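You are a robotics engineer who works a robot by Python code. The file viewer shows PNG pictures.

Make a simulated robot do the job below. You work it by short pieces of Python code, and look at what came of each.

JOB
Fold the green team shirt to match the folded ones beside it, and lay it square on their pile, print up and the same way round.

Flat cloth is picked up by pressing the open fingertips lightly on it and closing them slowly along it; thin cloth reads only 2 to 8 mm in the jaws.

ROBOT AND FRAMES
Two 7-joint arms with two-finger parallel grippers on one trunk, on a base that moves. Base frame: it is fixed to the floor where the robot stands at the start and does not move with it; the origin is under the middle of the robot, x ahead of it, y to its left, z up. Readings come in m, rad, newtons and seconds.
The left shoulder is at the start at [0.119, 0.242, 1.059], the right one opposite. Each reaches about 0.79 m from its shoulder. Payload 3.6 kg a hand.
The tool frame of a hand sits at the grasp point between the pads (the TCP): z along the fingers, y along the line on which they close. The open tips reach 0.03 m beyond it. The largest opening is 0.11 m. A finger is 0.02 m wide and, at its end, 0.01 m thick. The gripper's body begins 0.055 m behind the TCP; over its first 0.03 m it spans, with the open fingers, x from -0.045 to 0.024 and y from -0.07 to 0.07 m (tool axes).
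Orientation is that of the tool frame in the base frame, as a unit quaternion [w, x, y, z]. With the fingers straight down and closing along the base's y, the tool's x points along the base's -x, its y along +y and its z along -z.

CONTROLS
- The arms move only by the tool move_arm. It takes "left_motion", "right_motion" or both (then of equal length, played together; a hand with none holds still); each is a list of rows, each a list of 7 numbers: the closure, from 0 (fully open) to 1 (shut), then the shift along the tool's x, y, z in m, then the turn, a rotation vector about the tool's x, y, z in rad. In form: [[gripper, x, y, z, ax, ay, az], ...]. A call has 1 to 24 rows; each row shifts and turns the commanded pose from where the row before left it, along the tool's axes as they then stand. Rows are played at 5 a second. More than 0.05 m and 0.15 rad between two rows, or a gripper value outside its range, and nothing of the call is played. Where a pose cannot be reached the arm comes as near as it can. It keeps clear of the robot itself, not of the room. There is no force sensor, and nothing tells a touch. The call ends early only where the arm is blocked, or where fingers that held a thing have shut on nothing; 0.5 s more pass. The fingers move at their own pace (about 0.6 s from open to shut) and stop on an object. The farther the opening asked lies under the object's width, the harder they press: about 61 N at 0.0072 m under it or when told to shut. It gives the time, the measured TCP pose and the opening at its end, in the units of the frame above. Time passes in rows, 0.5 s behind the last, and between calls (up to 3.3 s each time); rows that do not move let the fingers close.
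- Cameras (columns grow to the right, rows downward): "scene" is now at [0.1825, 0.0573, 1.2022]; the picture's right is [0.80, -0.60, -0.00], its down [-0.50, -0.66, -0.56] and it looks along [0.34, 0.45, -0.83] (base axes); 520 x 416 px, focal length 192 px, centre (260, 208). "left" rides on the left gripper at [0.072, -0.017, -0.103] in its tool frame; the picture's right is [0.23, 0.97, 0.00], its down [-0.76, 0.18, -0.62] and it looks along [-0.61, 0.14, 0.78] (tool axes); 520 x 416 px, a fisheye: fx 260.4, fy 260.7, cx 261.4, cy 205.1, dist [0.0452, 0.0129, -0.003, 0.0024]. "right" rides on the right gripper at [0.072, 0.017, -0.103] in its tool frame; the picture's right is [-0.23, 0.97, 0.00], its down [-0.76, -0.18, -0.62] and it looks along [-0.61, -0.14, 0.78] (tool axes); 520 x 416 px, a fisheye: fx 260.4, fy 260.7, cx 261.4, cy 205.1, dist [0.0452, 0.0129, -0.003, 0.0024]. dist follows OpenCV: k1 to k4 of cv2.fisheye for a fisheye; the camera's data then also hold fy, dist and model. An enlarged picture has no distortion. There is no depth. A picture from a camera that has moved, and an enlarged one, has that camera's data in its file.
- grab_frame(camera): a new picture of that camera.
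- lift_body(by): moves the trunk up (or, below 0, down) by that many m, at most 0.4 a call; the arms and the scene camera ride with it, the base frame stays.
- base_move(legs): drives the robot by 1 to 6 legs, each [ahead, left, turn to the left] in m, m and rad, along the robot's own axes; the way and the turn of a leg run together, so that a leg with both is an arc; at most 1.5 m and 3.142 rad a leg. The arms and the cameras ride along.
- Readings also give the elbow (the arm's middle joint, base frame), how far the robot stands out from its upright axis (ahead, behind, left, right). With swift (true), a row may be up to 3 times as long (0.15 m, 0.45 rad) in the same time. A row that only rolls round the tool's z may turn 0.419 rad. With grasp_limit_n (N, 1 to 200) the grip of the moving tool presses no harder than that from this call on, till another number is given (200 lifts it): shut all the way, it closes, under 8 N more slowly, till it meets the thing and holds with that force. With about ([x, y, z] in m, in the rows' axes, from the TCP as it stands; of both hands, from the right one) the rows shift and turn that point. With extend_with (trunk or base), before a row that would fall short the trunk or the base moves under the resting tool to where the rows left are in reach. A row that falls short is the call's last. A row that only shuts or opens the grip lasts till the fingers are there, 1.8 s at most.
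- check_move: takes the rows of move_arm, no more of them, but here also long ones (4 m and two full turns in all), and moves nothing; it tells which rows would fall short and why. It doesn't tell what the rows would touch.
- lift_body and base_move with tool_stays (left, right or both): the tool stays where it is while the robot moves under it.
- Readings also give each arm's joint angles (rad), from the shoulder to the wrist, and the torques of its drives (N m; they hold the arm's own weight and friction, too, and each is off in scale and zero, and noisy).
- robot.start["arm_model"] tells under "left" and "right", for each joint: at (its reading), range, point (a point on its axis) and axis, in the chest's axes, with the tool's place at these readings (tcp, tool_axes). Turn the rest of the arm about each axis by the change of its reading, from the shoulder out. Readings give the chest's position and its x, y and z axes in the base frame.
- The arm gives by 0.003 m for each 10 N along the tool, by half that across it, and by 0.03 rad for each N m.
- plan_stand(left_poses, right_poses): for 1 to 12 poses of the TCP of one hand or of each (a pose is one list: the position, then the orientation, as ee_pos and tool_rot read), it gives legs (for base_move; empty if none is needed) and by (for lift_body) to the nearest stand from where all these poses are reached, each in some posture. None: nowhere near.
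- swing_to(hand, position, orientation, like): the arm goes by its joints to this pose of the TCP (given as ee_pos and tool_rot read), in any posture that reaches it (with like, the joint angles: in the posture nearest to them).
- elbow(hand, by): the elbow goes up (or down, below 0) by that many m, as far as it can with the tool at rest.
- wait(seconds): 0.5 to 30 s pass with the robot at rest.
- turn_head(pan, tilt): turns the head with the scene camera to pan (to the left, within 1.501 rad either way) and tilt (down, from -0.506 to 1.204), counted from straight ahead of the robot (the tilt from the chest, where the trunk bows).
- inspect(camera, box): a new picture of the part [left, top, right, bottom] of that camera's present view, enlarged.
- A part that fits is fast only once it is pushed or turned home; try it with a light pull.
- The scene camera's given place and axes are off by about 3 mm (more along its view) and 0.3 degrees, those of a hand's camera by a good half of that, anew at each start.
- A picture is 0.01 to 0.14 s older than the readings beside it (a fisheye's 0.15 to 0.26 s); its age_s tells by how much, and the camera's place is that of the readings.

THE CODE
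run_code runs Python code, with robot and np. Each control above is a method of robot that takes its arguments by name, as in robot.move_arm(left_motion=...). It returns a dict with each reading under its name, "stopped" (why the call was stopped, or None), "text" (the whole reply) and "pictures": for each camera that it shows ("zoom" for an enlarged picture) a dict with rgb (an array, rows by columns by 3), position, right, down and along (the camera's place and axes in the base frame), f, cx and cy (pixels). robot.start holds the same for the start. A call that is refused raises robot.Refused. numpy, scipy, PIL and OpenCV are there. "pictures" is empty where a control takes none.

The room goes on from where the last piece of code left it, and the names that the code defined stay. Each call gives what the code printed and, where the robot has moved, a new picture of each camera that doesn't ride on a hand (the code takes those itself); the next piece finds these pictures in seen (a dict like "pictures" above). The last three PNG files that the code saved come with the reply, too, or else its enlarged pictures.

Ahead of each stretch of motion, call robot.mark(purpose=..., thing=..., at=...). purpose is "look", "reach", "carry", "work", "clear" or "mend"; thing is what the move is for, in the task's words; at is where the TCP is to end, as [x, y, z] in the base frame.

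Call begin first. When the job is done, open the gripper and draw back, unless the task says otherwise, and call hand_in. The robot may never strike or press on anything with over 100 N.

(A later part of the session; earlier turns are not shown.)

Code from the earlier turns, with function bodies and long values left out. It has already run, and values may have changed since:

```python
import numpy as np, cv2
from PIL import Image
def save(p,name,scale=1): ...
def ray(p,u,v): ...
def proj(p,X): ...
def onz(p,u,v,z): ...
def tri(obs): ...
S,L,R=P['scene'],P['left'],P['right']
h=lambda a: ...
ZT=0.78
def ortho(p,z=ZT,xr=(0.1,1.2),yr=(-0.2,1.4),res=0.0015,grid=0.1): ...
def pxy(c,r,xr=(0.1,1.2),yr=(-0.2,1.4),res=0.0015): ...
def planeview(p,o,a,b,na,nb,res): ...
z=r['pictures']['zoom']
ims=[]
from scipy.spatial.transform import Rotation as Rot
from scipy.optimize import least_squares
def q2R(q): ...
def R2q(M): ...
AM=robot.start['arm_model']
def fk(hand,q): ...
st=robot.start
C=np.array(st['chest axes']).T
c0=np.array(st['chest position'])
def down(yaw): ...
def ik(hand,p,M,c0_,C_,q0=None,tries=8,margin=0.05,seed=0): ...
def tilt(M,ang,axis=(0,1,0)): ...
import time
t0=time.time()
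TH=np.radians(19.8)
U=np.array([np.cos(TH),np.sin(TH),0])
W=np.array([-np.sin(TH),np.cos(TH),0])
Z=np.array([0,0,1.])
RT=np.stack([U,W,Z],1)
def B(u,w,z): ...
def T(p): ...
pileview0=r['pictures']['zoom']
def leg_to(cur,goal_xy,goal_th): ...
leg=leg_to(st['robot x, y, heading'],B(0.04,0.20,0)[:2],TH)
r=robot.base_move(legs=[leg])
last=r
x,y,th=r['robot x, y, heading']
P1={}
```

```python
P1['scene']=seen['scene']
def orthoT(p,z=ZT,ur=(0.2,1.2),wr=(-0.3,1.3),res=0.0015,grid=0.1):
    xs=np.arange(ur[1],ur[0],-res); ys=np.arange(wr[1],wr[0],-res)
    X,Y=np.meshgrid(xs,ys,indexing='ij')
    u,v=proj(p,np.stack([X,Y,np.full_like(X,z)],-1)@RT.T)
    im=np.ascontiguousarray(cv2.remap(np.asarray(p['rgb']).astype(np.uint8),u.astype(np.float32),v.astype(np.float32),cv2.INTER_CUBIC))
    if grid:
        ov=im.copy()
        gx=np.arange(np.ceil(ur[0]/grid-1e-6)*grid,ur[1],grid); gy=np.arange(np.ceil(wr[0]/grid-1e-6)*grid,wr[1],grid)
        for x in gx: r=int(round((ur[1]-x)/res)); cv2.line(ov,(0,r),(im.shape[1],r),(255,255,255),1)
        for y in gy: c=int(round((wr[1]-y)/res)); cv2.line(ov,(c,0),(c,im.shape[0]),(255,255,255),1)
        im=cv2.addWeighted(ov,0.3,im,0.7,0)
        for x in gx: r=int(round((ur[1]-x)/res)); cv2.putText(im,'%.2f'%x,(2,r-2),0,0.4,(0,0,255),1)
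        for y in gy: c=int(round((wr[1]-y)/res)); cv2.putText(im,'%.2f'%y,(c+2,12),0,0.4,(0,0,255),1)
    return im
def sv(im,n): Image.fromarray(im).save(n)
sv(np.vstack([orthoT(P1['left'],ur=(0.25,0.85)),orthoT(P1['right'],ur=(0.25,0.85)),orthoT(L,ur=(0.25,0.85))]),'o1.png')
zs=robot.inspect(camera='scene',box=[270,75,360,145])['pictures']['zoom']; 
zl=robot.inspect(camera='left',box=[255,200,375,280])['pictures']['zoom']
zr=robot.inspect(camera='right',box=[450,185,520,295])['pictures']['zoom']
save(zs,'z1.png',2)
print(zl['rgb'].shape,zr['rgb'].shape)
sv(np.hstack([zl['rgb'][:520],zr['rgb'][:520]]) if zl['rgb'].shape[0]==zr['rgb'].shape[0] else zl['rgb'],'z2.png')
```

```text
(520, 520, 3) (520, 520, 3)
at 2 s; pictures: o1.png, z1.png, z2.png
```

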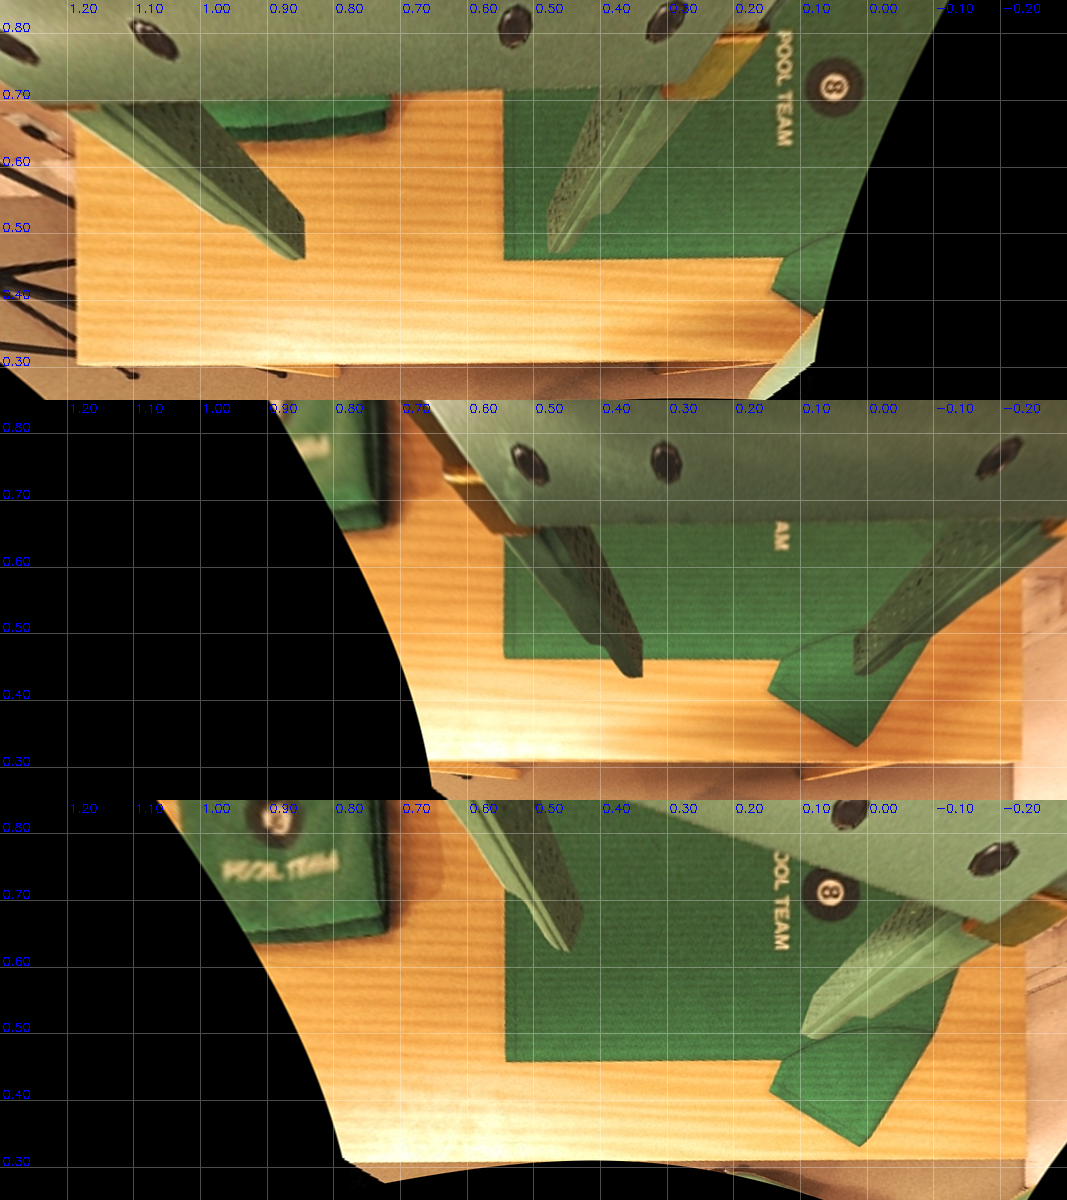

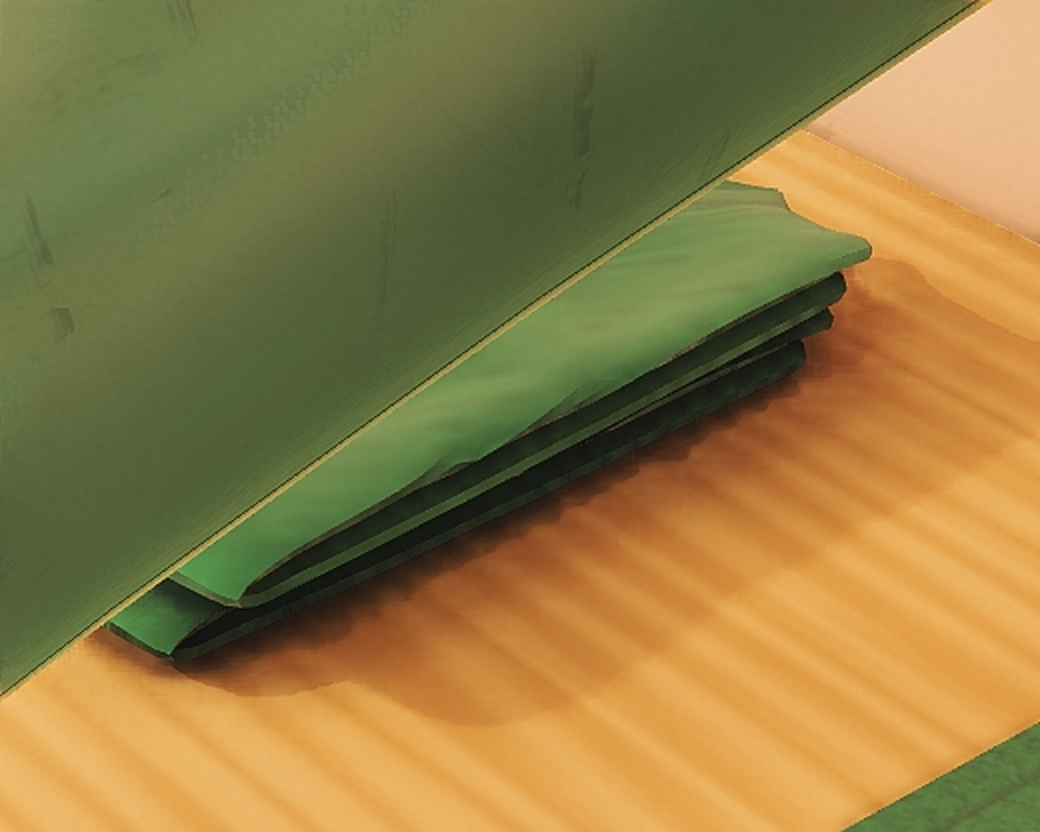

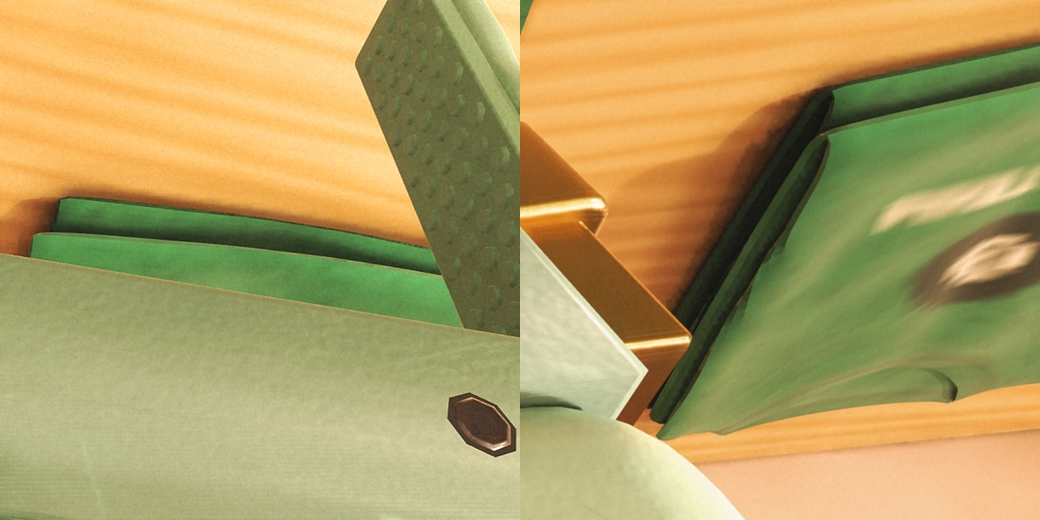

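```python
pv=pileview0
for n,obs in {'top NR':[(pv,180,143),(zs,120,300),(zr,306,135),(zl,34,234)],
 'top FR':[(pv,82,388),(zs,435,125),(zr,140,438)],
 'bot NR':[(pv,186,115),(zs,86,327),(zr,312,92),(zl,60,199)],
 'neck R':[(pv,125,392),(zs,391,96),(zr,202,434)],
 'neck L':[(pv,275,374),(zr,435,402)],
 'ball':[(pv,292,257),(zr,468,265)]}.items():
    X,res=tri(obs); print(n,np.round(T(X),3),res)
sv(np.hstack([orthoT(pv,z=0.82,ur=(0.55,1.05),wr=(0.62,1.08),res=0.001,grid=0.05),orthoT(L,z=0.82,ur=(0.55,1.05),wr=(0.62,1.08),res=0.001,grid=0.05)]),'o1.png')
```

```text
top NR [0.67  0.709 0.804] [0.0057 0.0046 0.0033 0.0023]
top FR [0.935 0.703 0.836] [0.0056 0.0036 0.0049]
bot NR [0.657 0.721 0.785] [0.0053 0.0035 0.0035 0.0021]
neck R [0.964 0.762 0.824] [0.0052 0.0041 0.0048]
neck L [0.96  0.911 0.816] [0.004 0.004]
ball [0.774 0.82  0.829] [0.0043 0.0043]
at 2 s; pictures: o1.png
```

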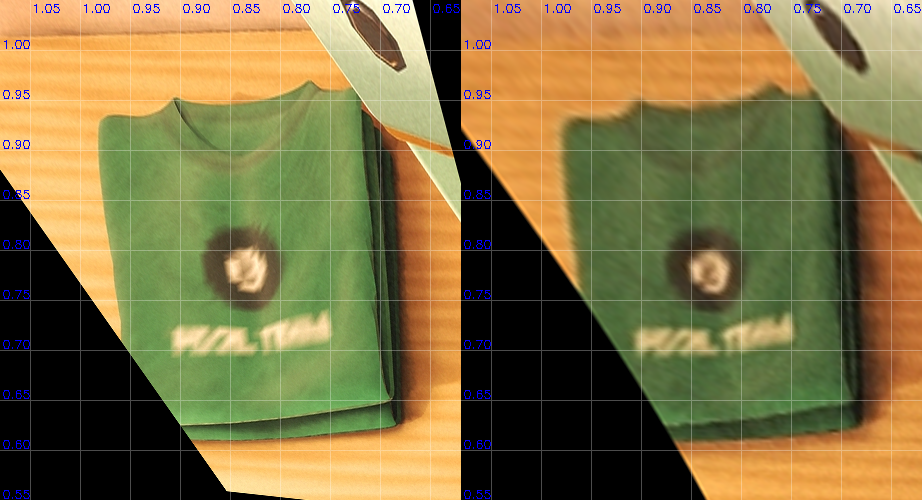

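```python
def chest(r): return np.array(r['chest position']), np.array(r['chest axes']).T
def ori(yaw,tl=0.0):
    # table-frame yaw of the hand (0: closing along w), tl>0: fingers point ahead (+u)
    return RT@tilt(down(yaw),tl)
def sols(hand,p,M,r,n=40):
    c0_,C_=chest(r); out=[]
    for s in range(n):
        e,q=ik(hand,p,M,c0_,C_,tries=1,seed=s,margin=0.1)
        if e<1e-3: out.append(q)
    return out
c0,C=chest(last)
np.set_printoptions(precision=3,suppress=True,linewidth=200)
for hd,w in [('left',0.52),('right',-0.115)]:
    for yw in [np.pi/2,-np.pi/2]:
        print(hd,round(yw,2),'tool x in table axes',RT.T@ori(yw)[:,0])
        ss=sols(hd,B(0.58,w,0.81),ori(yw),last,30)
        ss.sort(key=lambda q:(np.sign(q[5]),q[2]))
        for q in ss:
            print('  ',q,'elbow',T(c0+C@fk(hd,q)[2][3]))
```

```text
left 1.57 tool x in table axes [-0. -1.  0.]
   [ 2.33   0.766 -2.466  1.727  2.194 -1.176  2.59 ] elbow [0.373 0.658 1.148]
   [ 2.33   0.766 -2.466  1.727  2.194 -1.176  2.59 ] elbow [0.373 0.658 1.148]
   [ 1.873  0.954 -1.785  1.727  2.045 -1.644  2.818] elbow [0.354 0.692 1.057]
   [ 1.825  0.959 -1.72   1.727  2.038 -1.684  2.834] elbow [0.353 0.693 1.049]
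   [ 1.614  0.96  -1.433  1.727  2.017 -1.86   2.902] elbow [0.348 0.693 1.015]
   [ 1.613  0.96  -1.433  1.727  2.017 -1.86   2.902] elbow [0.348 0.693 1.015]
   [-0.73   2.465  0.521  1.727  2.274 -1.045  2.497] elbow [0.379 0.639 1.171]
   [-0.73   2.465  0.522  1.727  2.274 -1.045  2.497] elbow [0.379 0.639 1.171]
   [ 2.314  0.78  -2.436  1.728 -1.618  1.199 -1.196] elbow [0.372 0.66  1.144]
   [ 1.228  0.855 -0.886  1.728 -2.76   2.265 -1.719] elbow [0.342 0.674 0.944]
   [ 1.227  0.854 -0.884  1.728 -2.762  2.267 -1.72 ] elbow [0.342 0.674 0.944]
   [-0.73   2.466  0.521  1.728 -1.428  1.044 -1.204] elbow [0.379 0.639 1.171]
   [-0.73   2.465  0.522  1.728 -1.429  1.044 -1.204] elbow [0.379 0.639 1.171]
   [-0.928  2.293  0.868  1.728 -1.755  1.324 -1.211] elbow [0.366 0.674 1.12 ]
left -1.57 tool x in table axes [-0.  1.  0.]
   [ 2.085  0.906 -2.081  1.728  2.087 -1.457 -0.403] elbow [0.361 0.684 1.094]
   [ 1.566  0.955 -1.369  1.728  2.014 -1.901 -0.224] elbow [0.347 0.692 1.007]
   [-0.73   2.466  0.521  1.727  2.274 -1.045 -0.644] elbow [0.379 0.639 1.171]
   [ 2.293  0.796 -2.401  1.728 -1.65   1.227  1.944] elbow [0.37  0.664 1.138]
   [ 2.017  0.926 -1.984  1.728 -1.959  1.52   1.88 ] elbow [0.359 0.688 1.081]
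   [ 1.761  0.963 -1.633  1.728 -2.178  1.736  1.789] elbow [0.352 0.693 1.038]
   [ 1.227  0.854 -0.884  1.728 -2.762  2.267  1.422] elbow [0.342 0.674 0.944]
   [ 1.227  0.854 -0.884  1.728 -2.762  2.268  1.421] elbow [0.342 0.674 0.944]
   [-0.73   2.466  0.522  1.728 -1.429  1.044  1.938] elbow [0.379 0.639 1.171]
   [-0.731  2.464  0.524  1.728 -1.431  1.046  1.938] elbow [0.379 0.639 1.171]
right 1.57 tool x in table axes [-0. -1.  0.]
   [ 2.032  1.014 -1.999  1.763  2.059 -1.525 -0.383] elbow [ 0.357 -0.28   1.081]
   [ 1.458  1.029 -1.237  1.763  2.011 -1.953 -0.216] elbow [ 0.344 -0.283  0.997]
   [-0.642  2.465  0.367  1.763  2.317 -0.947 -0.726] elbow [ 0.385 -0.216  1.188]
   [ 2.109  0.993 -2.107  1.763 -1.91   1.461  1.888] elbow [ 0.359 -0.277  1.094]
   [ 1.728  1.051 -1.594  1.763 -2.196  1.749  1.77 ] elbow [ 0.349 -0.286  1.036]
   [ 1.49   1.035 -1.28   1.764 -2.377  1.926  1.669] elbow [ 0.345 -0.284  1.002]
   [ 1.153  0.923 -0.801  1.764 -2.762  2.273  1.405] elbow [ 0.34  -0.266  0.943]
   [ 1.152  0.923 -0.801  1.764 -2.762  2.273  1.405] elbow [ 0.34  -0.266  0.943]
   [-0.642  2.466  0.366  1.763 -1.324  0.946  1.913] elbow [ 0.385 -0.216  1.188]
   [-0.642  2.465  0.366  1.763 -1.325  0.946  1.914] elbow [ 0.385 -0.216  1.188]
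right -1.57 tool x in table axes [-0.  1.  0.]
   [ 2.345  0.87  -2.466  1.763  2.154 -1.215  2.608] elbow [ 0.37  -0.256  1.141]
   [ 2.345  0.87  -2.466  1.763  2.154 -1.215  2.608] elbow [ 0.37  -0.256  1.141]
   [ 1.811  1.047 -1.704  1.763  2.031 -1.689  2.826] elbow [ 0.351 -0.285  1.048]
   [ 1.785  1.049 -1.67   1.763  2.029 -1.708  2.833] elbow [ 0.35  -0.285  1.044]
   [ 1.557  1.043 -1.369  1.763  2.014 -1.874  2.896] elbow [ 0.346 -0.285  1.012]
   [ 1.536  1.041 -1.341  1.763  2.013 -1.89   2.902] elbow [ 0.346 -0.284  1.009]
   [-0.642  2.466  0.366  1.763  2.318 -0.946  2.415] elbow [ 0.385 -0.216  1.188]
   [-0.642  2.466  0.366  1.763  2.318 -0.946  2.415] elbow [ 0.385 -0.216  1.188]
   [ 2.334  0.879 -2.447  1.763 -1.673  1.23  -1.205] elbow [ 0.369 -0.257  1.138]
   [ 1.153  0.923 -0.801  1.763 -2.762  2.273 -1.737] elbow [ 0.34  -0.266  0.943]
   [ 1.153  0.923 -0.801  1.763 -2.762  2.273 -1.737] elbow [ 0.34  -0.266  0.943]
   [-0.642  2.465  0.366  1.763 -1.325  0.946 -1.228] elbow [ 0.385 -0.216  1.188]
   [-0.871  2.221  0.796  1.763 -1.751  1.304 -1.215] elbow [ 0.366 -0.265  1.124]
at 2 s; pictures: none, as the robot has not moved
```

```python
def pose(r,hd): return np.array(r[hd+'_ee_pos'],float), q2R(r[hd+'_tool_rot'])
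def mkrows(p0,M0,path):
    rows=[]; p=p0.copy(); M=M0.copy()
    for (g,pp,MM) in path:
        d=M.T@(pp-p); rv=Rot.from_matrix(M.T@MM).as_rotvec()
        rows.append([float(g)]+[float(v) for v in d]+[float(v) for v in rv]); p=pp; M=MM
    return rows
def fold1(w,yw,F=0.81,tl_end=0.35,tl_top=1.1):
    return [(0.4,B(0.58,w,0.88),ori(yw)),(0.4,B(0.58,w,0.808),ori(yw)),(1,B(0.55,w,1.05),ori(yw,0.4)),(1,B(0.34,w,1.34),ori(yw,tl_top)),(1,B(0.56,w,1.07),ori(yw,0.6)),(1,B(F,w,0.815),ori(yw,tl_end)),(0.4,B(0.7,w,0.92),ori(yw,0.2)),(0.4,B(0.35,w,0.81),ori(yw,0))]
for hd,w in [('left',0.52),('right',-0.115)]:
    for yw in [np.pi/2,-np.pi/2]:
        p0,M0=pose(last,hd)
        r=robot.check_move(**{hd+'_motion':mkrows(p0,M0,fold1(w,yw))})
        print(hd,round(yw,2),r['text'])
print(r.keys())
```

```text
left 1.57 left hand would fall short: row 1, 2, 3, 4, 5, 6, 7, 8 (row 1: joint 2, 6 at its end (1 is at the shoulder); short by 0.264 m and 1.134 rad; the last pose is in reach with the trunk moved by 0.05 m; with extend_with the robot looks for a place from which the rows are in reach)
left -1.57 left hand would fall short: row 1, 2, 3, 4, 5, 6, 7, 8 (row 1: joint 2, 6 at its end (1 is at the shoulder); short by 0.264 m and 1.169 rad; the last pose is in reach with the trunk moved by 0.05 m; with extend_with the robot looks for a place from which the rows are in reach)
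right 1.57 right hand would fall short: row 1, 2, 3, 4, 5, 6, 7, 8 (row 1: joint 7 at its end (1 is at the shoulder); short by 0.232 m and 0.82 rad; the last pose is in reach with the trunk moved by 0.05 m; with extend_with the robot looks for a place from which the rows are in reach)
right -1.57 right hand would fall short: row 4, 8 (row 4: joint 1, 6 at its end (1 is at the shoulder); short by 0.013 m and 0.017 rad; the last pose is in reach with the trunk moved by 0.05 m; with extend_with the robot looks for a place from which the rows are in reach)
dict_keys(['stopped', 'text', 'right hand would fall short', 'pictures'])
at 2 s; pictures: scene
```

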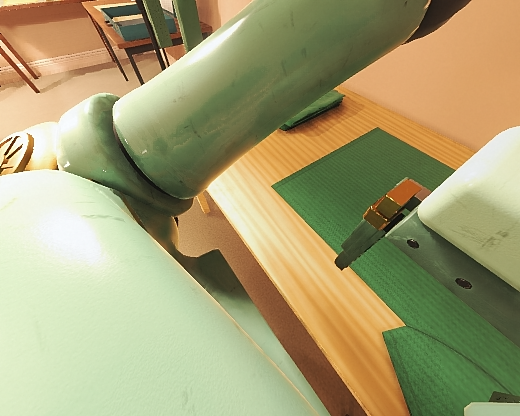

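```python
from scipy.optimize import minimize
def interp(path,step=0.04,rstep=0.12):
    out=[path[0]]
    for a,b in zip(path[:-1],path[1:]):
        rv=Rot.from_matrix(a[2].T@b[2]).as_rotvec()
        n=int(max(1,np.ceil(np.linalg.norm(b[1]-a[1])/step),np.ceil(np.linalg.norm(rv)/rstep)))
        for i in range(1,n+1):
            t=i/n; out.append((a[0]+(b[0]-a[0])*t,a[1]+(b[1]-a[1])*t,a[2]@Rot.from_rotvec(rv*t).as_matrix()))
    return out
def jac(hand,q):
    m=AM[hand]; Rm=np.eye(3); t=np.zeros(3); ps=[]; ax=[]
    for i in range(7):
        p=np.array(m['point'][i]); a=np.array(m['axis'][i]); ps.append(Rm@p+t); ax.append(Rm@a)
        Ri=Rot.from_rotvec(a*(q[i]-m['at'][i])).as_matrix(); t=t+Rm@(p-Ri@p); Rm=Rm@Ri
    tcp=Rm@np.array(m['tcp'])+t; M=Rm@np.array(m['tool_axes']).T
    J=np.array([np.r_[np.cross(a,tcp-p),a] for p,a in zip(ps,ax)]).T
    return tcp,M,J,ps
def track(hand,q,path,c0_,C_,iters=25):
    m=AM[hand]; lo,hi=np.array(m['range']).T; q=np.array(q,float); out=[]
    for g,p,M in path:
        pc=C_.T@(p-c0_); Mc=C_.T@M
        for it in range(iters):
            tcp,MM,J,ps=jac(hand,q)
            e=np.r_[pc-tcp,0.2*Rot.from_matrix(Mc@MM.T).as_rotvec()]; J=J.copy(); J[3:]*=0.2
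            Jp=J.T@np.linalg.inv(J@J.T+1e-4*np.eye(6))
            gr=np.exp(-(q-lo)/0.25)-np.exp(-(hi-q)/0.25)
            N=np.eye(7)-np.linalg.pinv(J)@J
            dq=Jp@e+(0.08*N@gr if it<iters-5 else 0)
            dq*=min(1,0.2/np.abs(dq).max()); q=np.clip(q+dq,lo+0.02,hi-0.02)
        mg=np.minimum(q-lo,hi-q)
        out.append((np.linalg.norm(e),mg.min(),int(mg.argmin())+1,q.copy(),T(c0_+C_@ps[3])))
    return out
fam={'left':{np.pi/2:[[1.8,0.96,-1.7,1.73,-2.15,1.7,-1.35],[1.87,0.95,-1.78,1.73,2.05,-1.64,2.8]],-np.pi/2:[[1.76,0.96,-1.63,1.73,-2.18,1.74,1.79],[1.8,0.95,-1.7,1.73,2.04,-1.7,-0.3]]}}
fam['right']=fam['left']
for hd,w in [('left',0.52),('right',-0.115)]:
    for yw in [np.pi/2,-np.pi/2]:
        for q in fam[hd][yw]:
            pa=interp(fold1(w,yw,tl_top=1.0))
            o=track(hd,q,pa,c0,C)
            print(hd,round(yw,2),np.sign(q[5]),'maxerr',round(max(a[0] for a in o),4),' '.join('%.2f/%d'%(a[1],a[2]) for a in o[::3]))
```

```text
left 1.57 1.0 maxerr 0.046 0.75/5 0.70/4 0.53/4 0.49/4 0.35/4 0.26/1 0.02/1 0.30/1 0.31/4 0.41/4 0.54/5 0.64/5 0.43/4 0.80/5 0.75/5 0.45/4 0.10/4
left 1.57 -1.0 maxerr 0.1543 0.15/7 0.18/7 0.08/7 0.02/7 0.02/1 0.02/1 0.02/1 0.02/1 0.02/1 0.02/7 0.16/7 0.40/7 0.43/4 0.45/7 0.21/7 0.05/7 0.02/7
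left -1.57 1.0 maxerr 0.046 0.72/5 0.69/5 0.53/4 0.49/4 0.35/4 0.26/1 0.02/1 0.30/1 0.31/4 0.41/4 0.54/5 0.63/5 0.43/4 0.79/5 0.75/5 0.45/4 0.10/4
left -1.57 -1.0 maxerr 0.0704 0.64/5 0.70/4 0.53/4 0.49/4 0.32/5 0.05/5 0.02/1 0.12/5 0.31/4 0.41/4 0.67/4 1.11/4 0.43/4 0.96/6 0.81/5 0.45/4 0.10/4
right 1.57 1.0 maxerr 0.422 0.02/7 0.02/3 0.02/3 0.02/1 0.02/1 0.02/1 0.02/1 0.02/1 0.02/1 0.02/1 0.02/3 0.02/7 0.02/7 0.02/7 0.02/7 0.02/3 0.02/3
right 1.57 -1.0 maxerr 0.108 0.64/5 0.67/4 0.50/4 0.46/4 0.27/5 0.02/5 0.02/1 0.05/5 0.30/4 0.38/4 0.64/4 1.07/4 0.59/4 0.98/6 0.81/5 0.42/4 0.08/4
right -1.57 1.0 maxerr 0.058 0.63/3 0.67/4 0.50/4 0.46/4 0.34/4 0.21/1 0.02/1 0.25/1 0.30/4 0.38/4 0.53/5 0.62/5 0.59/4 0.78/5 0.74/5 0.42/4 0.08/4
right -1.57 -1.0 maxerr 0.2248 0.02/7 0.05/7 0.13/7 0.17/7 0.18/5 0.02/5 0.02/1 0.03/5 0.15/7 0.12/7 0.02/6 0.02/7 0.02/7 0.02/7 0.02/7 0.12/7 0.08/4
at 2 s; pictures: none, as the robot has not moved
```

```python
qL=[1.8,0.96,-1.7,1.73,-2.15,1.7,-1.35]
for zt in [1.30,1.34]:
  for ut in [0.33,0.38,0.43]:
    line=[]
    for tl in [0.8,1.0,1.2,1.4,1.57,1.8]:
        hd,w,yw='right',-0.115,-np.pi/2
        pa=interp([(1,B(0.58,w,0.808),ori(yw)),(1,B(0.55,w,1.05),ori(yw,0.5)),(1,B(ut,w,zt),ori(yw,tl))])
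        o=track(hd,qL,pa,c0,C,iters=15)
        line.append('%.3f %.2f/%d'%(o[-1][0],o[-1][1],o[-1][2]))
    print(zt,ut,' | '.join(line))
print(o[-1])
```

```text
1.3 0.33 0.087 0.02/1 | 0.031 0.02/1 | 0.000 0.06/1 | 0.000 0.16/4 | 0.000 0.05/4 | 0.045 0.02/4
1.3 0.38 0.019 0.02/1 | 0.000 0.07/1 | 0.000 0.22/1 | 0.000 0.16/4 | 0.000 0.05/4 | 0.046 0.02/4
1.3 0.43 0.000 0.07/1 | 0.000 0.20/1 | 0.000 0.32/1 | 0.000 0.20/4 | 0.000 0.09/4 | 0.029 0.02/4
1.34 0.33 0.135 0.02/1 | 0.073 0.02/1 | 0.016 0.02/1 | 0.000 0.10/1 | 0.000 0.19/4 | 0.000 0.04/4
1.34 0.38 0.065 0.02/1 | 0.011 0.02/1 | 0.000 0.10/1 | 0.000 0.25/1 | 0.000 0.19/4 | 0.000 0.04/4
1.34 0.43 0.011 0.02/1 | 0.000 0.09/1 | 0.000 0.22/1 | 0.000 0.34/1 | 0.000 0.22/4 | 0.000 0.08/4
(np.float64(5.788643864977294e-14), np.float64(0.07992589946171824), 4, array([ 2.374,  1.41 , -0.796,  2.433, -2.574,  1.671, -1.082]), array([ 0.222, -0.337,  1.112]))
at 2 s; pictures: none, as the robot has not moved
```

```python
YW=-np.pi/2
pL=B(0.59,0.50,1.03)
o=track('left',[1.76,0.96,-1.63,1.73,-2.18,1.74,1.79],interp([(0,B(0.58,0.52,0.81),ori(YW)),(0,pL,ori(YW))]),c0,C)
print(o[-1])
fl=lambda a:[float(v) for v in a]
robot.mark(purpose='reach',thing='green team shirt (hem)',at=fl(B(0.58,0.52,0.81)))
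r=robot.swing_to(hand='left',position=fl(pL),orientation=R2q(ori(YW)),like=fl(o[-1][3])); last=r
print(r['text'])
zs2=robot.inspect(camera='scene',box=[215,60,365,180])['pictures']['zoom']; save(zs2,'z1.png',2)
pl=robot.grab_frame(camera='left')['pictures']['left']; save(pl,'left.png',2)
```

```text
(np.float64(2.0519850049559559e-16), np.float64(0.6511325365690763), 6, array([ 2.295,  0.832, -1.701,  1.568, -2.057,  2.211,  1.514]), array([0.362, 0.665, 1.155]))
time_s: 6.9
left_ee_pos: [0.3869, 0.6706, 1.0299]
left_tool_rot: [-0.001, 0.575, 0.818, 0.0]
left_grip_width: 0.11
left_joint angles: [2.26, 0.833, -1.662, 1.566, -2.094, 2.238, 1.499]
left_joint torques: [9.61, -2.47, 7.25, -1.42, 0.07, -0.08, 0.11]
left_elbow: [0.1159, 0.7491, 1.1519]
right_ee_pos: [0.2354, 0.3106, 1.0508]
right_tool_rot: [-0.004, -0.177, 0.984, -0.001]
right_grip_width: 0.11
right_joint angles: [2.208, 0.129, -1.185, 2.115, -1.772, 2.138, -1.77]
right_joint torques: [10.08, 2.89, 5.05, -3.06, -0.11, 0.11, -0.05]
right_elbow: [0.441, 0.115, 1.1821]
trunk travel left (down, up): [-0.178, 0.585]
robot x, y, heading: [-0.0312, 0.2085, 0.372]
stands out: [0.63, 0.3, 0.52, 0.33]
chest position: [0.0621, 0.2428, 1.0667]
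chest axes: [[0.8977, 0.3437, -0.2756], [-0.3576, 0.9339, -0.0001], [0.2574, 0.0987, 0.9613]]
head pan, tilt: [0.929, 0.97]
at 7 s; pictures: scene, z1.png, left.png
```

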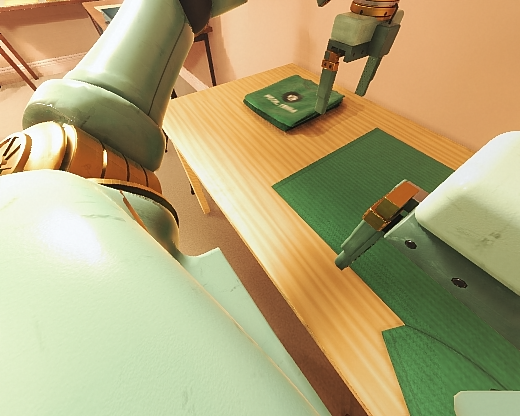

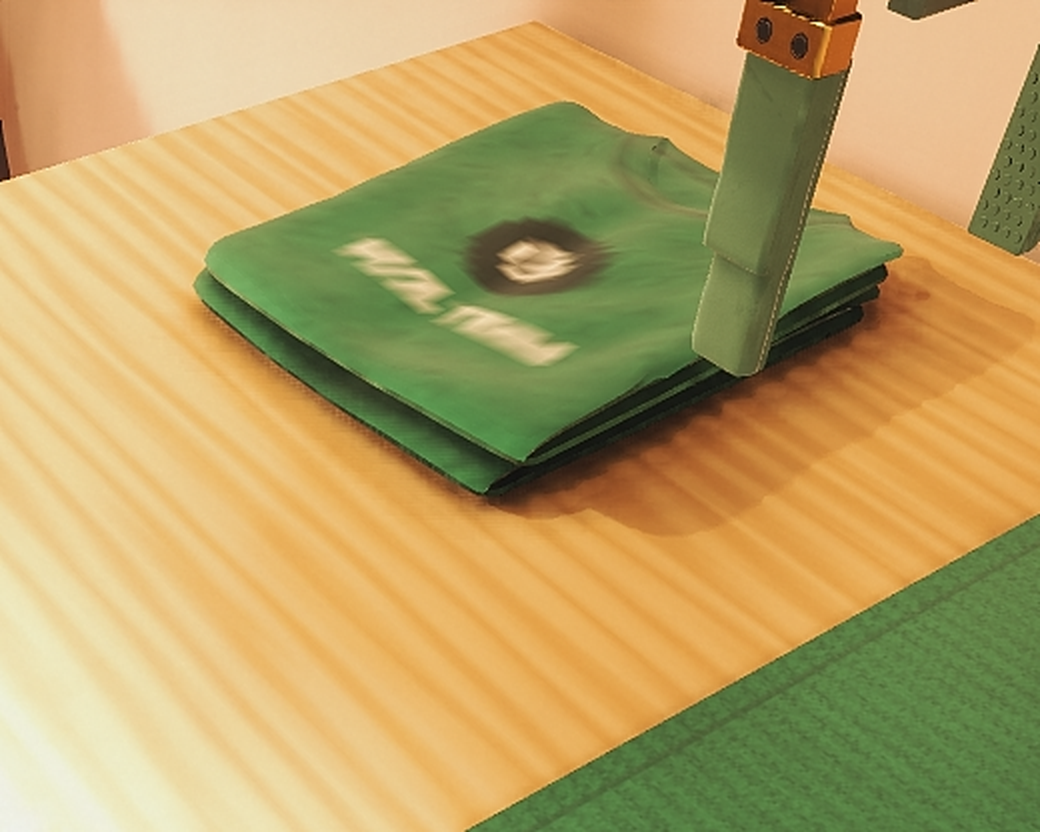

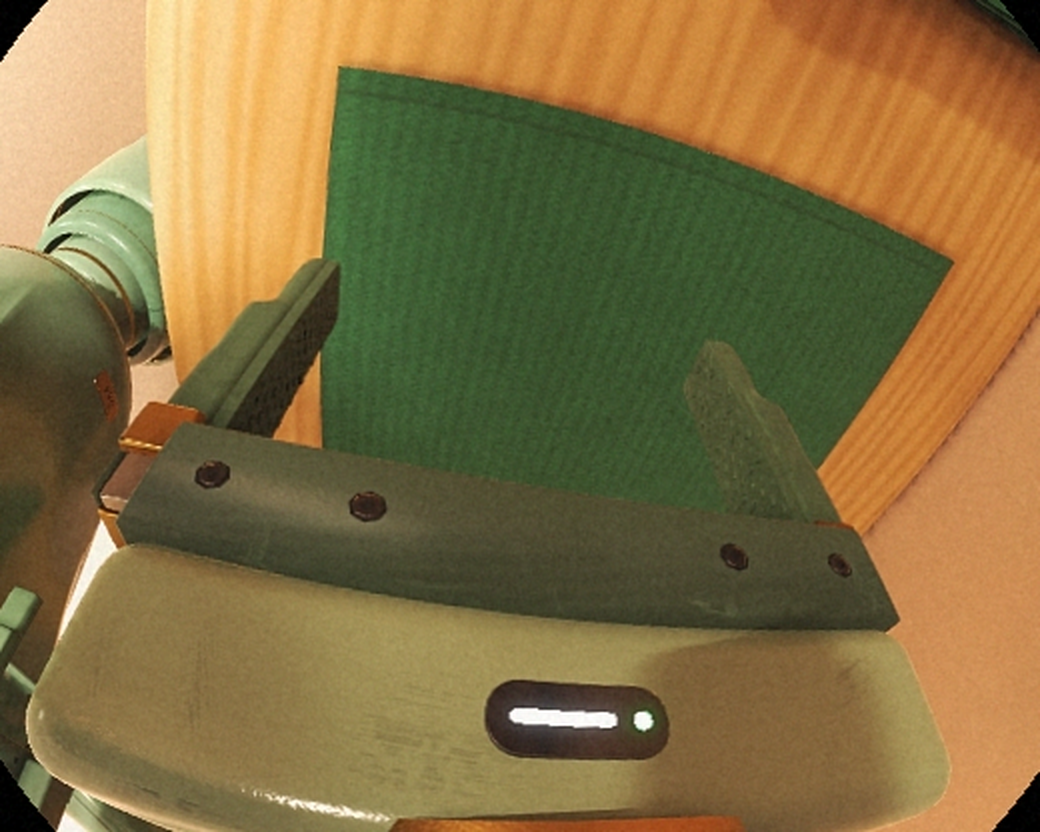

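```python
sv(np.hstack([orthoT(zs2,z=0.82,ur=(0.55,1.05),wr=(0.62,1.08),res=0.001,grid=0.05),orthoT(pv,z=0.82,ur=(0.55,1.05),wr=(0.62,1.08),res=0.001,grid=0.05)]),'o1.png')
for n,obs in {'top NR':[(zs2,262,231),(zr,306,135),(zl,34,234)],'top FR':[(zs2,451,124),(zr,140,438)],'top FL':[(zs2,285,51),(pv,366,356)],'neck L':[(zs2,332,69),(zr,435,402)],'neck L2':[(zs2,332,69),(pv,275,374)],'ball':[(zs2,268,129),(zr,468,265)],'ball2':[(zs2,268,129),(pv,292,257)]}.items():
    X,res=tri(obs); print(n,T(X),res)
print('top NL',T(onz(zs2,103,133,0.805)),'bot NL',T(onz(zs2,97,145,0.786)),'bot NR',T(onz(zs2,243,247,0.786)), 'bot FR',T(onz(zs2,431,160,0.786)))
print('hem',T(onz(pl,169.3,33,ZT)),T(onz(pl,476,130.5,ZT)))
print('hem tri',[ (T(X),rs) for X,rs in [tri([(pl,169.3,33),(seen['scene'],272,186),(P1['left'],204.7,132),(P1['right'],459.5,135)])]])
im=planeview(pl,B(-0.1,0.21,1.2),U,-Z,300,500,0.002)
for x in np.arange(-0.1,0.5,0.1):
    c=int((x+0.1)/0.002+0.5); cv2.line(im,(c,0),(c,600),(0,0,255),1); cv2.putText(im,'%.1f'%x,(c+2,12),0,0.4,(0,0,255),1)
for zz in np.arange(0.3,1.2,0.1):
    c=int((1.2-zz)/0.002+0.5); cv2.line(im,(0,c),(300,c),(0,0,255),1); cv2.putText(im,'%.1f'%zz,(2,c-2),0,0.4,(0,0,255),1)
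sv(cv2.resize(im,None,fx=1.6,fy=1.6),'prof.png')
```

```text
top NR [0.675 0.712 0.801] [0.002 0.001 0.003]
top FR [1.031 0.763 0.79 ] [0.003 0.003]
top FL [0.863 0.901 0.866] [0.001 0.001]
neck L [1.058 0.996 0.771] [0.002 0.002]
neck L2 [0.906 0.862 0.85 ] [0. 0.]
ball [0.878 0.928 0.765] [0.002 0.002]
ball2 [0.751 0.798 0.849] [0.001 0.001]
top NL [0.651 0.974 0.805] bot NL [0.649 0.987 0.786] bot NR [0.66  0.721 0.786] bot FR [0.955 0.723 0.786]
hem [0.459 0.544 0.78 ] [0.962 0.541 0.78 ]
hem tri [(array([0.461, 0.544, 0.781]), array([0.001, 0.002, 0.002, 0.002]))]
at 7 s; pictures: o1.png, prof.png
```

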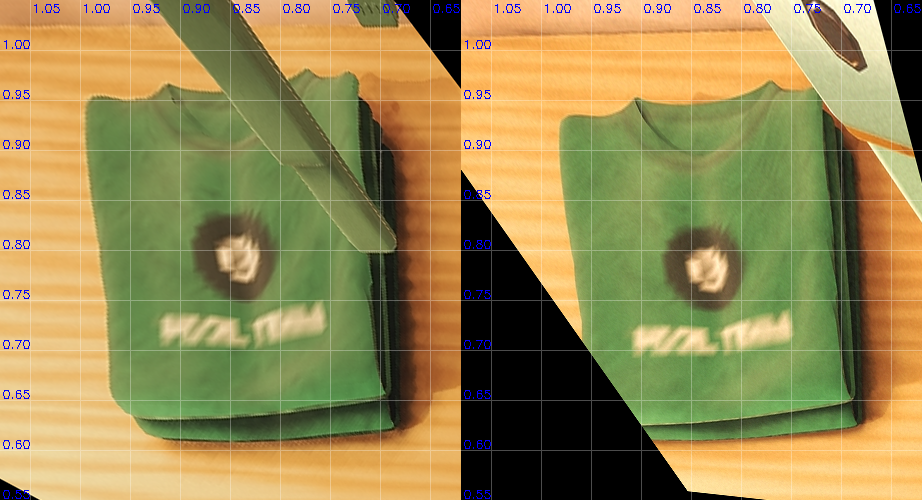

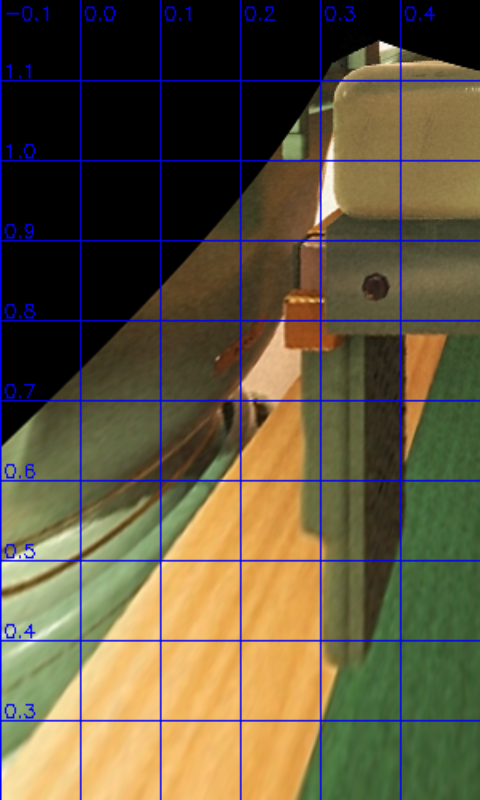

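```python
from scipy.spatial.transform import Slerp
from scipy.interpolate import PchipInterpolator
CMD={hd:(0.0,)+pose(last,hd) for hd in ['left','right']}
def ease(n,a=0.25):
    t=(np.arange(n*20)+0.5)/(n*20); v=np.minimum(1,np.minimum(t,1-t)/a+0.1); s=np.cumsum(v); s/=s[-1]
    return s[19::20]
def curve(start,wps,n,knots=None,a=0.25):
    pts=[start]+list(wps)
    if knots is None:
        d=[max(np.linalg.norm(b[1]-a_[1]),np.linalg.norm(Rot.from_matrix(a_[2].T@b[2]).as_rotvec())/3,1e-4) for a_,b in zip(pts[:-1],pts[1:])]
        knots=np.r_[0,np.cumsum(d)]
    knots=np.array(knots,float)/knots[-1]
    s=np.clip(ease(n,a),0,1) if a else np.arange(1,n+1)/n
    Pp=PchipInterpolator(knots,np.array([p[1] for p in pts]))(s)
    Rr=Slerp(knots,Rot.from_matrix(np.array([p[2] for p in pts])))(s).as_matrix()
    g=np.interp(s,knots,[p[0] for p in pts])
    return [(float(np.clip(g[i],0,1)),Pp[i],Rr[i]) for i in range(n)]
def show(r):
    print('t',r['time_s'],'stopped',r['stopped'])
    for hd in ['left','right']:
        p,M=pose(r,hd)
        print(hd,'T',np.round(T(p),4),'cmd',np.round(T(CMD[hd][1]),4),'rot err %.3f'%np.linalg.norm(Rot.from_matrix(M@CMD[hd][2].T).as_rotvec()),'grip',r[hd+'_grip_width'],'q',r[hd+'_joint angles'],'tau',r[hd+'_joint torques'])
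    x,y,th=r['robot x, y, heading']; print('base',T([x,y,0])[:2],round(np.degrees(th-TH),1),'chest',T(r['chest position']))
def build(paths):
    kw={hd+'_motion':mkrows(CMD[hd][1],CMD[hd][2],pa) for hd,pa in paths.items()}
    for k,v in kw.items():
        a=np.array(v); print(k,len(v),'max step %.3f %.3f'%(np.linalg.norm(a[:,1:4],axis=1).max(),np.linalg.norm(a[:,4:],axis=1).max()))
    return kw
def check(paths):
    r=robot.check_move(**build(paths)); print('check:',r['text']); return r
def play(paths,**opt):
    global last
    r=robot.move_arm(**build(paths),**opt); last=r
    for hd,pa in paths.items(): CMD[hd]=pa[-1]
    show(r)
    extra=[k for k in r if k not in robot.start]
    if extra or r['stopped']: print({k:r[k] for k in extra})
    return r
UF=0.5755
paths={'left':curve(CMD['left'],[(0.5,B(UF,0.524,0.87),ori(YW))],16),
       'right':curve(CMD['right'],[(0.3,B(0.49,-0.02,0.99),ori(YW*0.65)),(0.5,B(UF,-0.11,0.87),ori(YW))],16,a=0.2)}
r=check(paths)
```

```text
left_motion 16 max step 0.013 0.000
right_motion 16 max step 0.039 0.118
check: every row is in reach
at 7 s; pictures: scene
```

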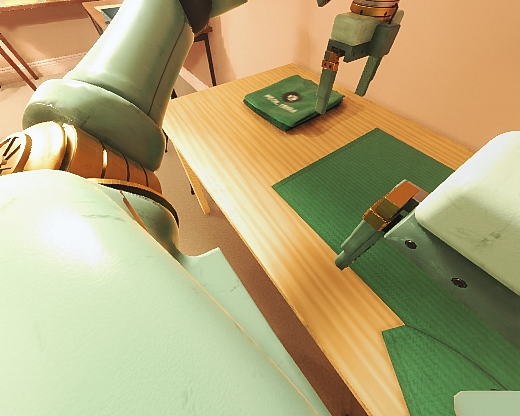

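```python
robot.mark(purpose='reach',thing='green team shirt (shoulder and hem on the near fold line)',at=fl(B(UF,-0.11,0.81)))
r=play(paths)
r=robot.turn_head(pan=0.0,tilt=0.8); last=r
def grab(c): return robot.grab_frame(camera=c)['pictures'][c]
pl=grab('left'); pr=grab('right'); ps=grab('scene')
sv(np.hstack([pl['rgb'],pr['rgb']]),'hands.png')
sv(np.hstack([orthoT(pl,ur=(0.42,0.74),wr=(0.36,0.64),res=0.0006,grid=0.05),orthoT(pr,ur=(0.42,0.74),wr=(-0.22,0.06),res=0.0006,grid=0.05)]),'o1.png')
sv(orthoT(ps,wr=(-0.3,1.1)),'o2.png')
```

```text
left_motion 16 max step 0.013 0.000
right_motion 16 max step 0.039 0.118
t 11.3 stopped None
left T [0.575 0.524 0.871] cmd [0.576 0.524 0.87 ] rot err 0.006 grip 0.055 q [1.908, 0.997, -1.651, 1.766, -2.131, 1.854, 1.731] tau [9.71, 0.11, 7.27, 0.31, 0.05, 0.02, 0.07]
right T [ 0.575 -0.109  0.87 ] cmd [ 0.576 -0.11   0.87 ] rot err 0.005 grip 0.0562 q [1.812, 1.061, -1.525, 1.806, -2.21, 1.932, -1.435] tau [12.92, 0.92, 6.87, -0.22, -0.16, 0.18, 0.0]
base [0.041 0.207] 1.5 chest [0.14  0.207 1.067]
{"left joints allow a turn about the tool's z of": [4.712, -1.745], "right joints allow a turn about the tool's z of": [4.887, -1.571]}
at 13 s; pictures: scene, hands.png, o1.png, o2.png
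```

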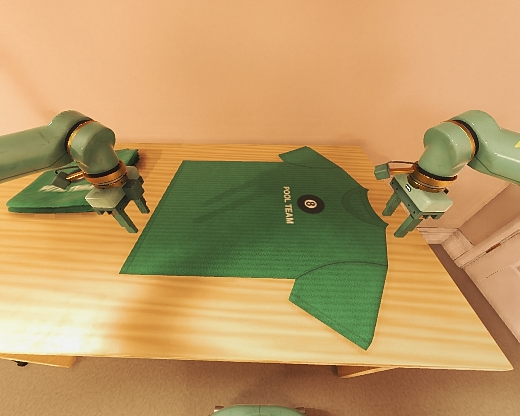

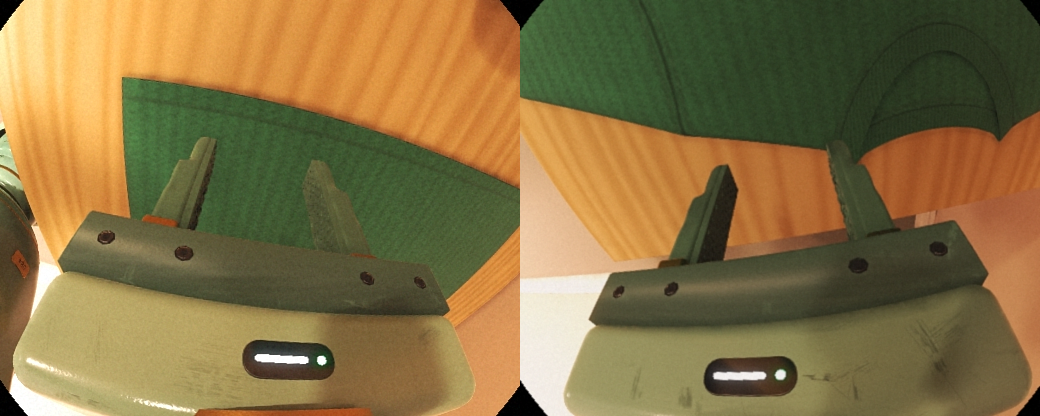

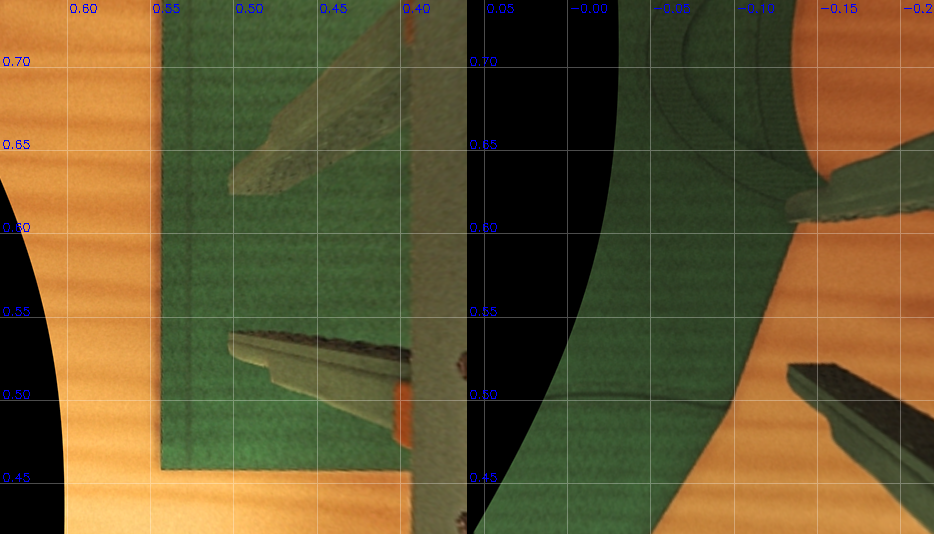

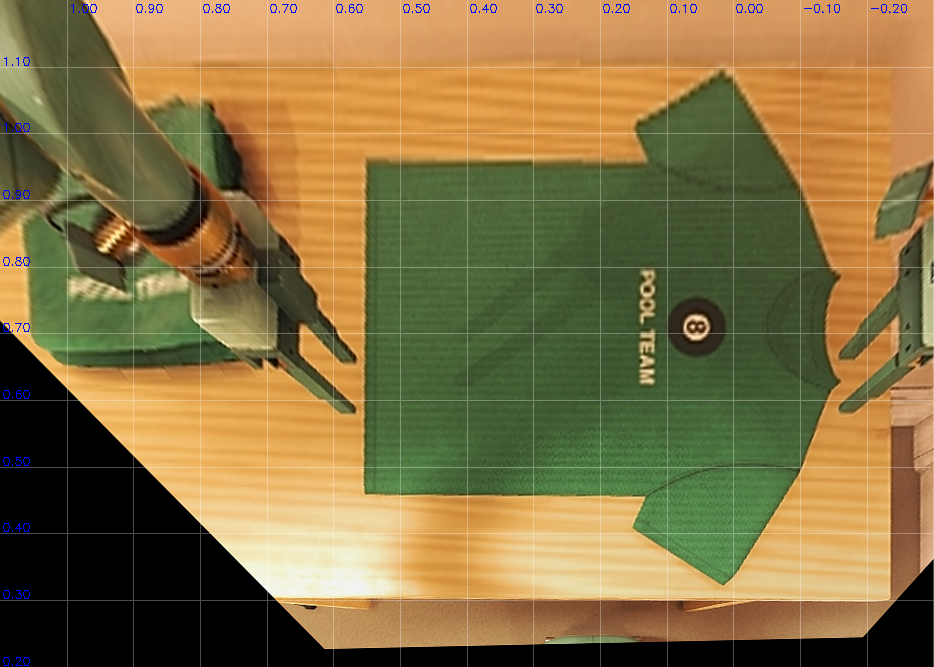

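```python
UF=0.573; WL=0.526; WR=-0.104
pl0,pr0=pl,pr
def seg(hd,wps,n,**k): return curve(CMD[hd],wps,n,**k)
paths={'left':seg('left',[(0.5,B(UF,WL,0.83),ori(YW)),(0.5,B(UF,WL,0.811),ori(YW))],6,a=0.4),
       'right':seg('right',[(0.5,B(UF,WR,0.83),ori(YW)),(0.5,B(UF,WR,0.811),ori(YW))],6,a=0.4)}
r=play(paths)
pl=grab('left'); pr=grab('right')
def zoom(c,box): return robot.inspect(camera=c,box=box)['pictures']['zoom']
a=zoom('left',[150,80,370,240]); b=zoom('right',[150,80,370,240])
sv(np.hstack([a['rgb'],b['rgb']]),'hands.png')
a=zoom('scene',[105,205,175,265]); b=zoom('scene',[355,215,425,275])
sv(np.hstack([a['rgb'],b['rgb']]),'o1.png')
```

```text
left_motion 6 max step 0.015 0.000
right_motion 6 max step 0.015 0.000
t 14.5 stopped None
left T [0.572 0.525 0.815] cmd [0.573 0.526 0.811] rot err 0.008 grip 0.055 q [1.773, 0.997, -1.651, 1.758, -2.162, 1.719, 1.792] tau [6.97, 2.17, 4.78, 0.51, 0.03, -0.05, 0.01]
right T [ 0.573 -0.104  0.812] cmd [ 0.573 -0.104  0.811] rot err 0.005 grip 0.0562 q [1.674, 1.042, -1.532, 1.799, -2.234, 1.785, -1.349] tau [12.38, 2.4, 6.58, 0.17, -0.1, 0.01, -0.03]
base [0.041 0.207] 1.5 chest [0.14  0.207 1.067]
{"left joints allow a turn about the tool's z of": [4.887, -1.222], "right joints allow a turn about the tool's z of": [4.712, -1.745]}
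at 15 s; pictures: scene, hands.png, o1.png
```

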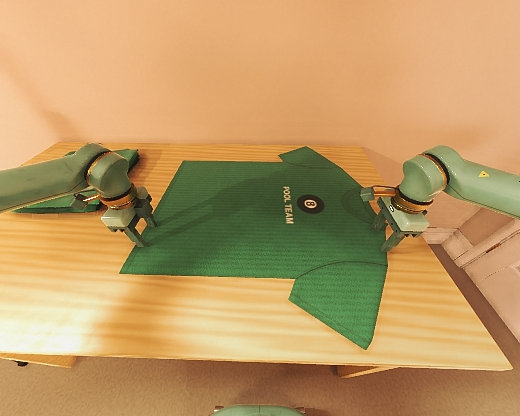

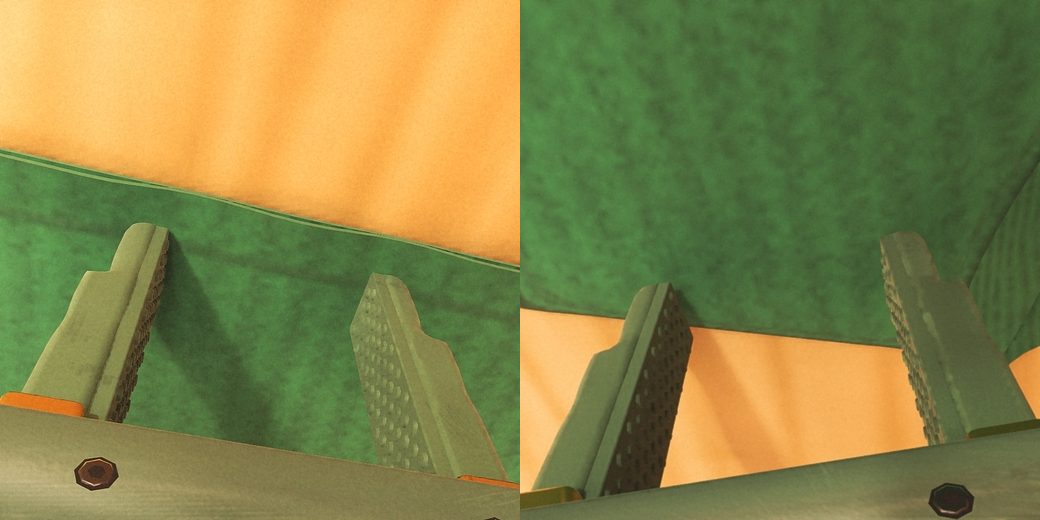

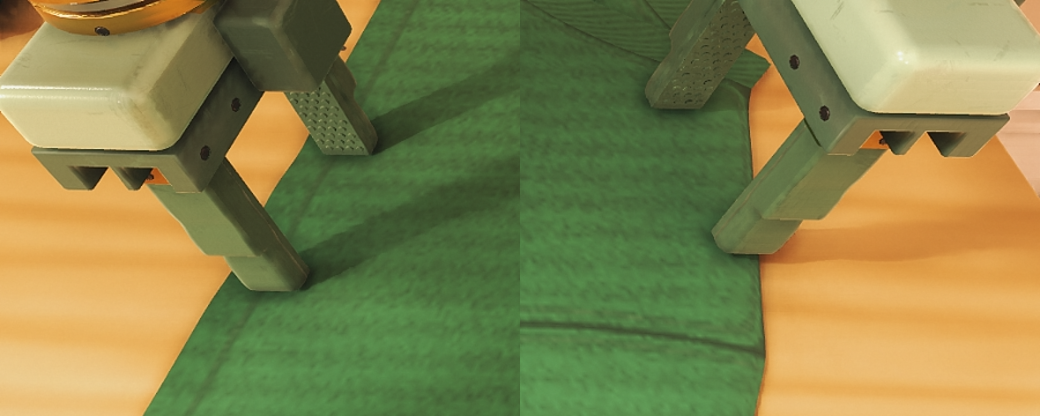

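```python
paths={'left':[(0.5,B(UF,WL,0.8115),ori(YW))],'right':[(0.5,B(UF,WR,0.8085),ori(YW))]}
r=play(paths)
dl=r['left_ee_pos'][2]-0.8115; dr=r['right_ee_pos'][2]-0.8085
print(dl,dr)
if 0.0015<dl<0.0045 and 0.0015<dr<0.0045:
    robot.mark(purpose='work',thing='green team shirt (pinch the near fold line)',at=fl(B(UF,WR,0.81)))
    gs=[0.55,0.6,0.65,0.7,0.75,0.8,0.85,1.0,1.0]
    r=play({hd:[(g,CMD[hd][1],CMD[hd][2]) for g in gs] for hd in CMD})
    a=zoom('left',[150,80,370,240]); b=zoom('right',[150,80,370,240])
    sv(np.hstack([a['rgb'],b['rgb']]),'hands.png')
    a=zoom('scene',[105,205,175,265]); b=zoom('scene',[355,215,425,275])
    sv(np.hstack([a['rgb'],b['rgb']]),'o1.png')
```

```text
left_motion 1 max step 0.000 0.000
right_motion 1 max step 0.003 0.000
t 15.3 stopped None
left T [0.572 0.525 0.815] cmd [0.573 0.526 0.811] rot err 0.008 grip 0.055 q [1.773, 0.997, -1.651, 1.758, -2.162, 1.717, 1.791] tau [7.16, 1.63, 4.64, 0.69, 0.0, -0.01, 0.05]
right T [ 0.573 -0.103  0.809] cmd [ 0.573 -0.104  0.808] rot err 0.005 grip 0.053 q [1.669, 1.042, -1.532, 1.798, -2.236, 1.777, -1.346] tau [12.22, 2.26, 6.59, 0.16, -0.09, 0.07, -0.04]
base [0.041 0.207] 1.5 chest [0.14  0.207 1.067]
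{"left joints allow a turn about the tool's z of": [4.887, -1.222], "right joints allow a turn about the tool's z of": [4.712, -1.745]}
0.0032999999999999696 0.0010000000000000009
at 15 s; pictures: scene
```

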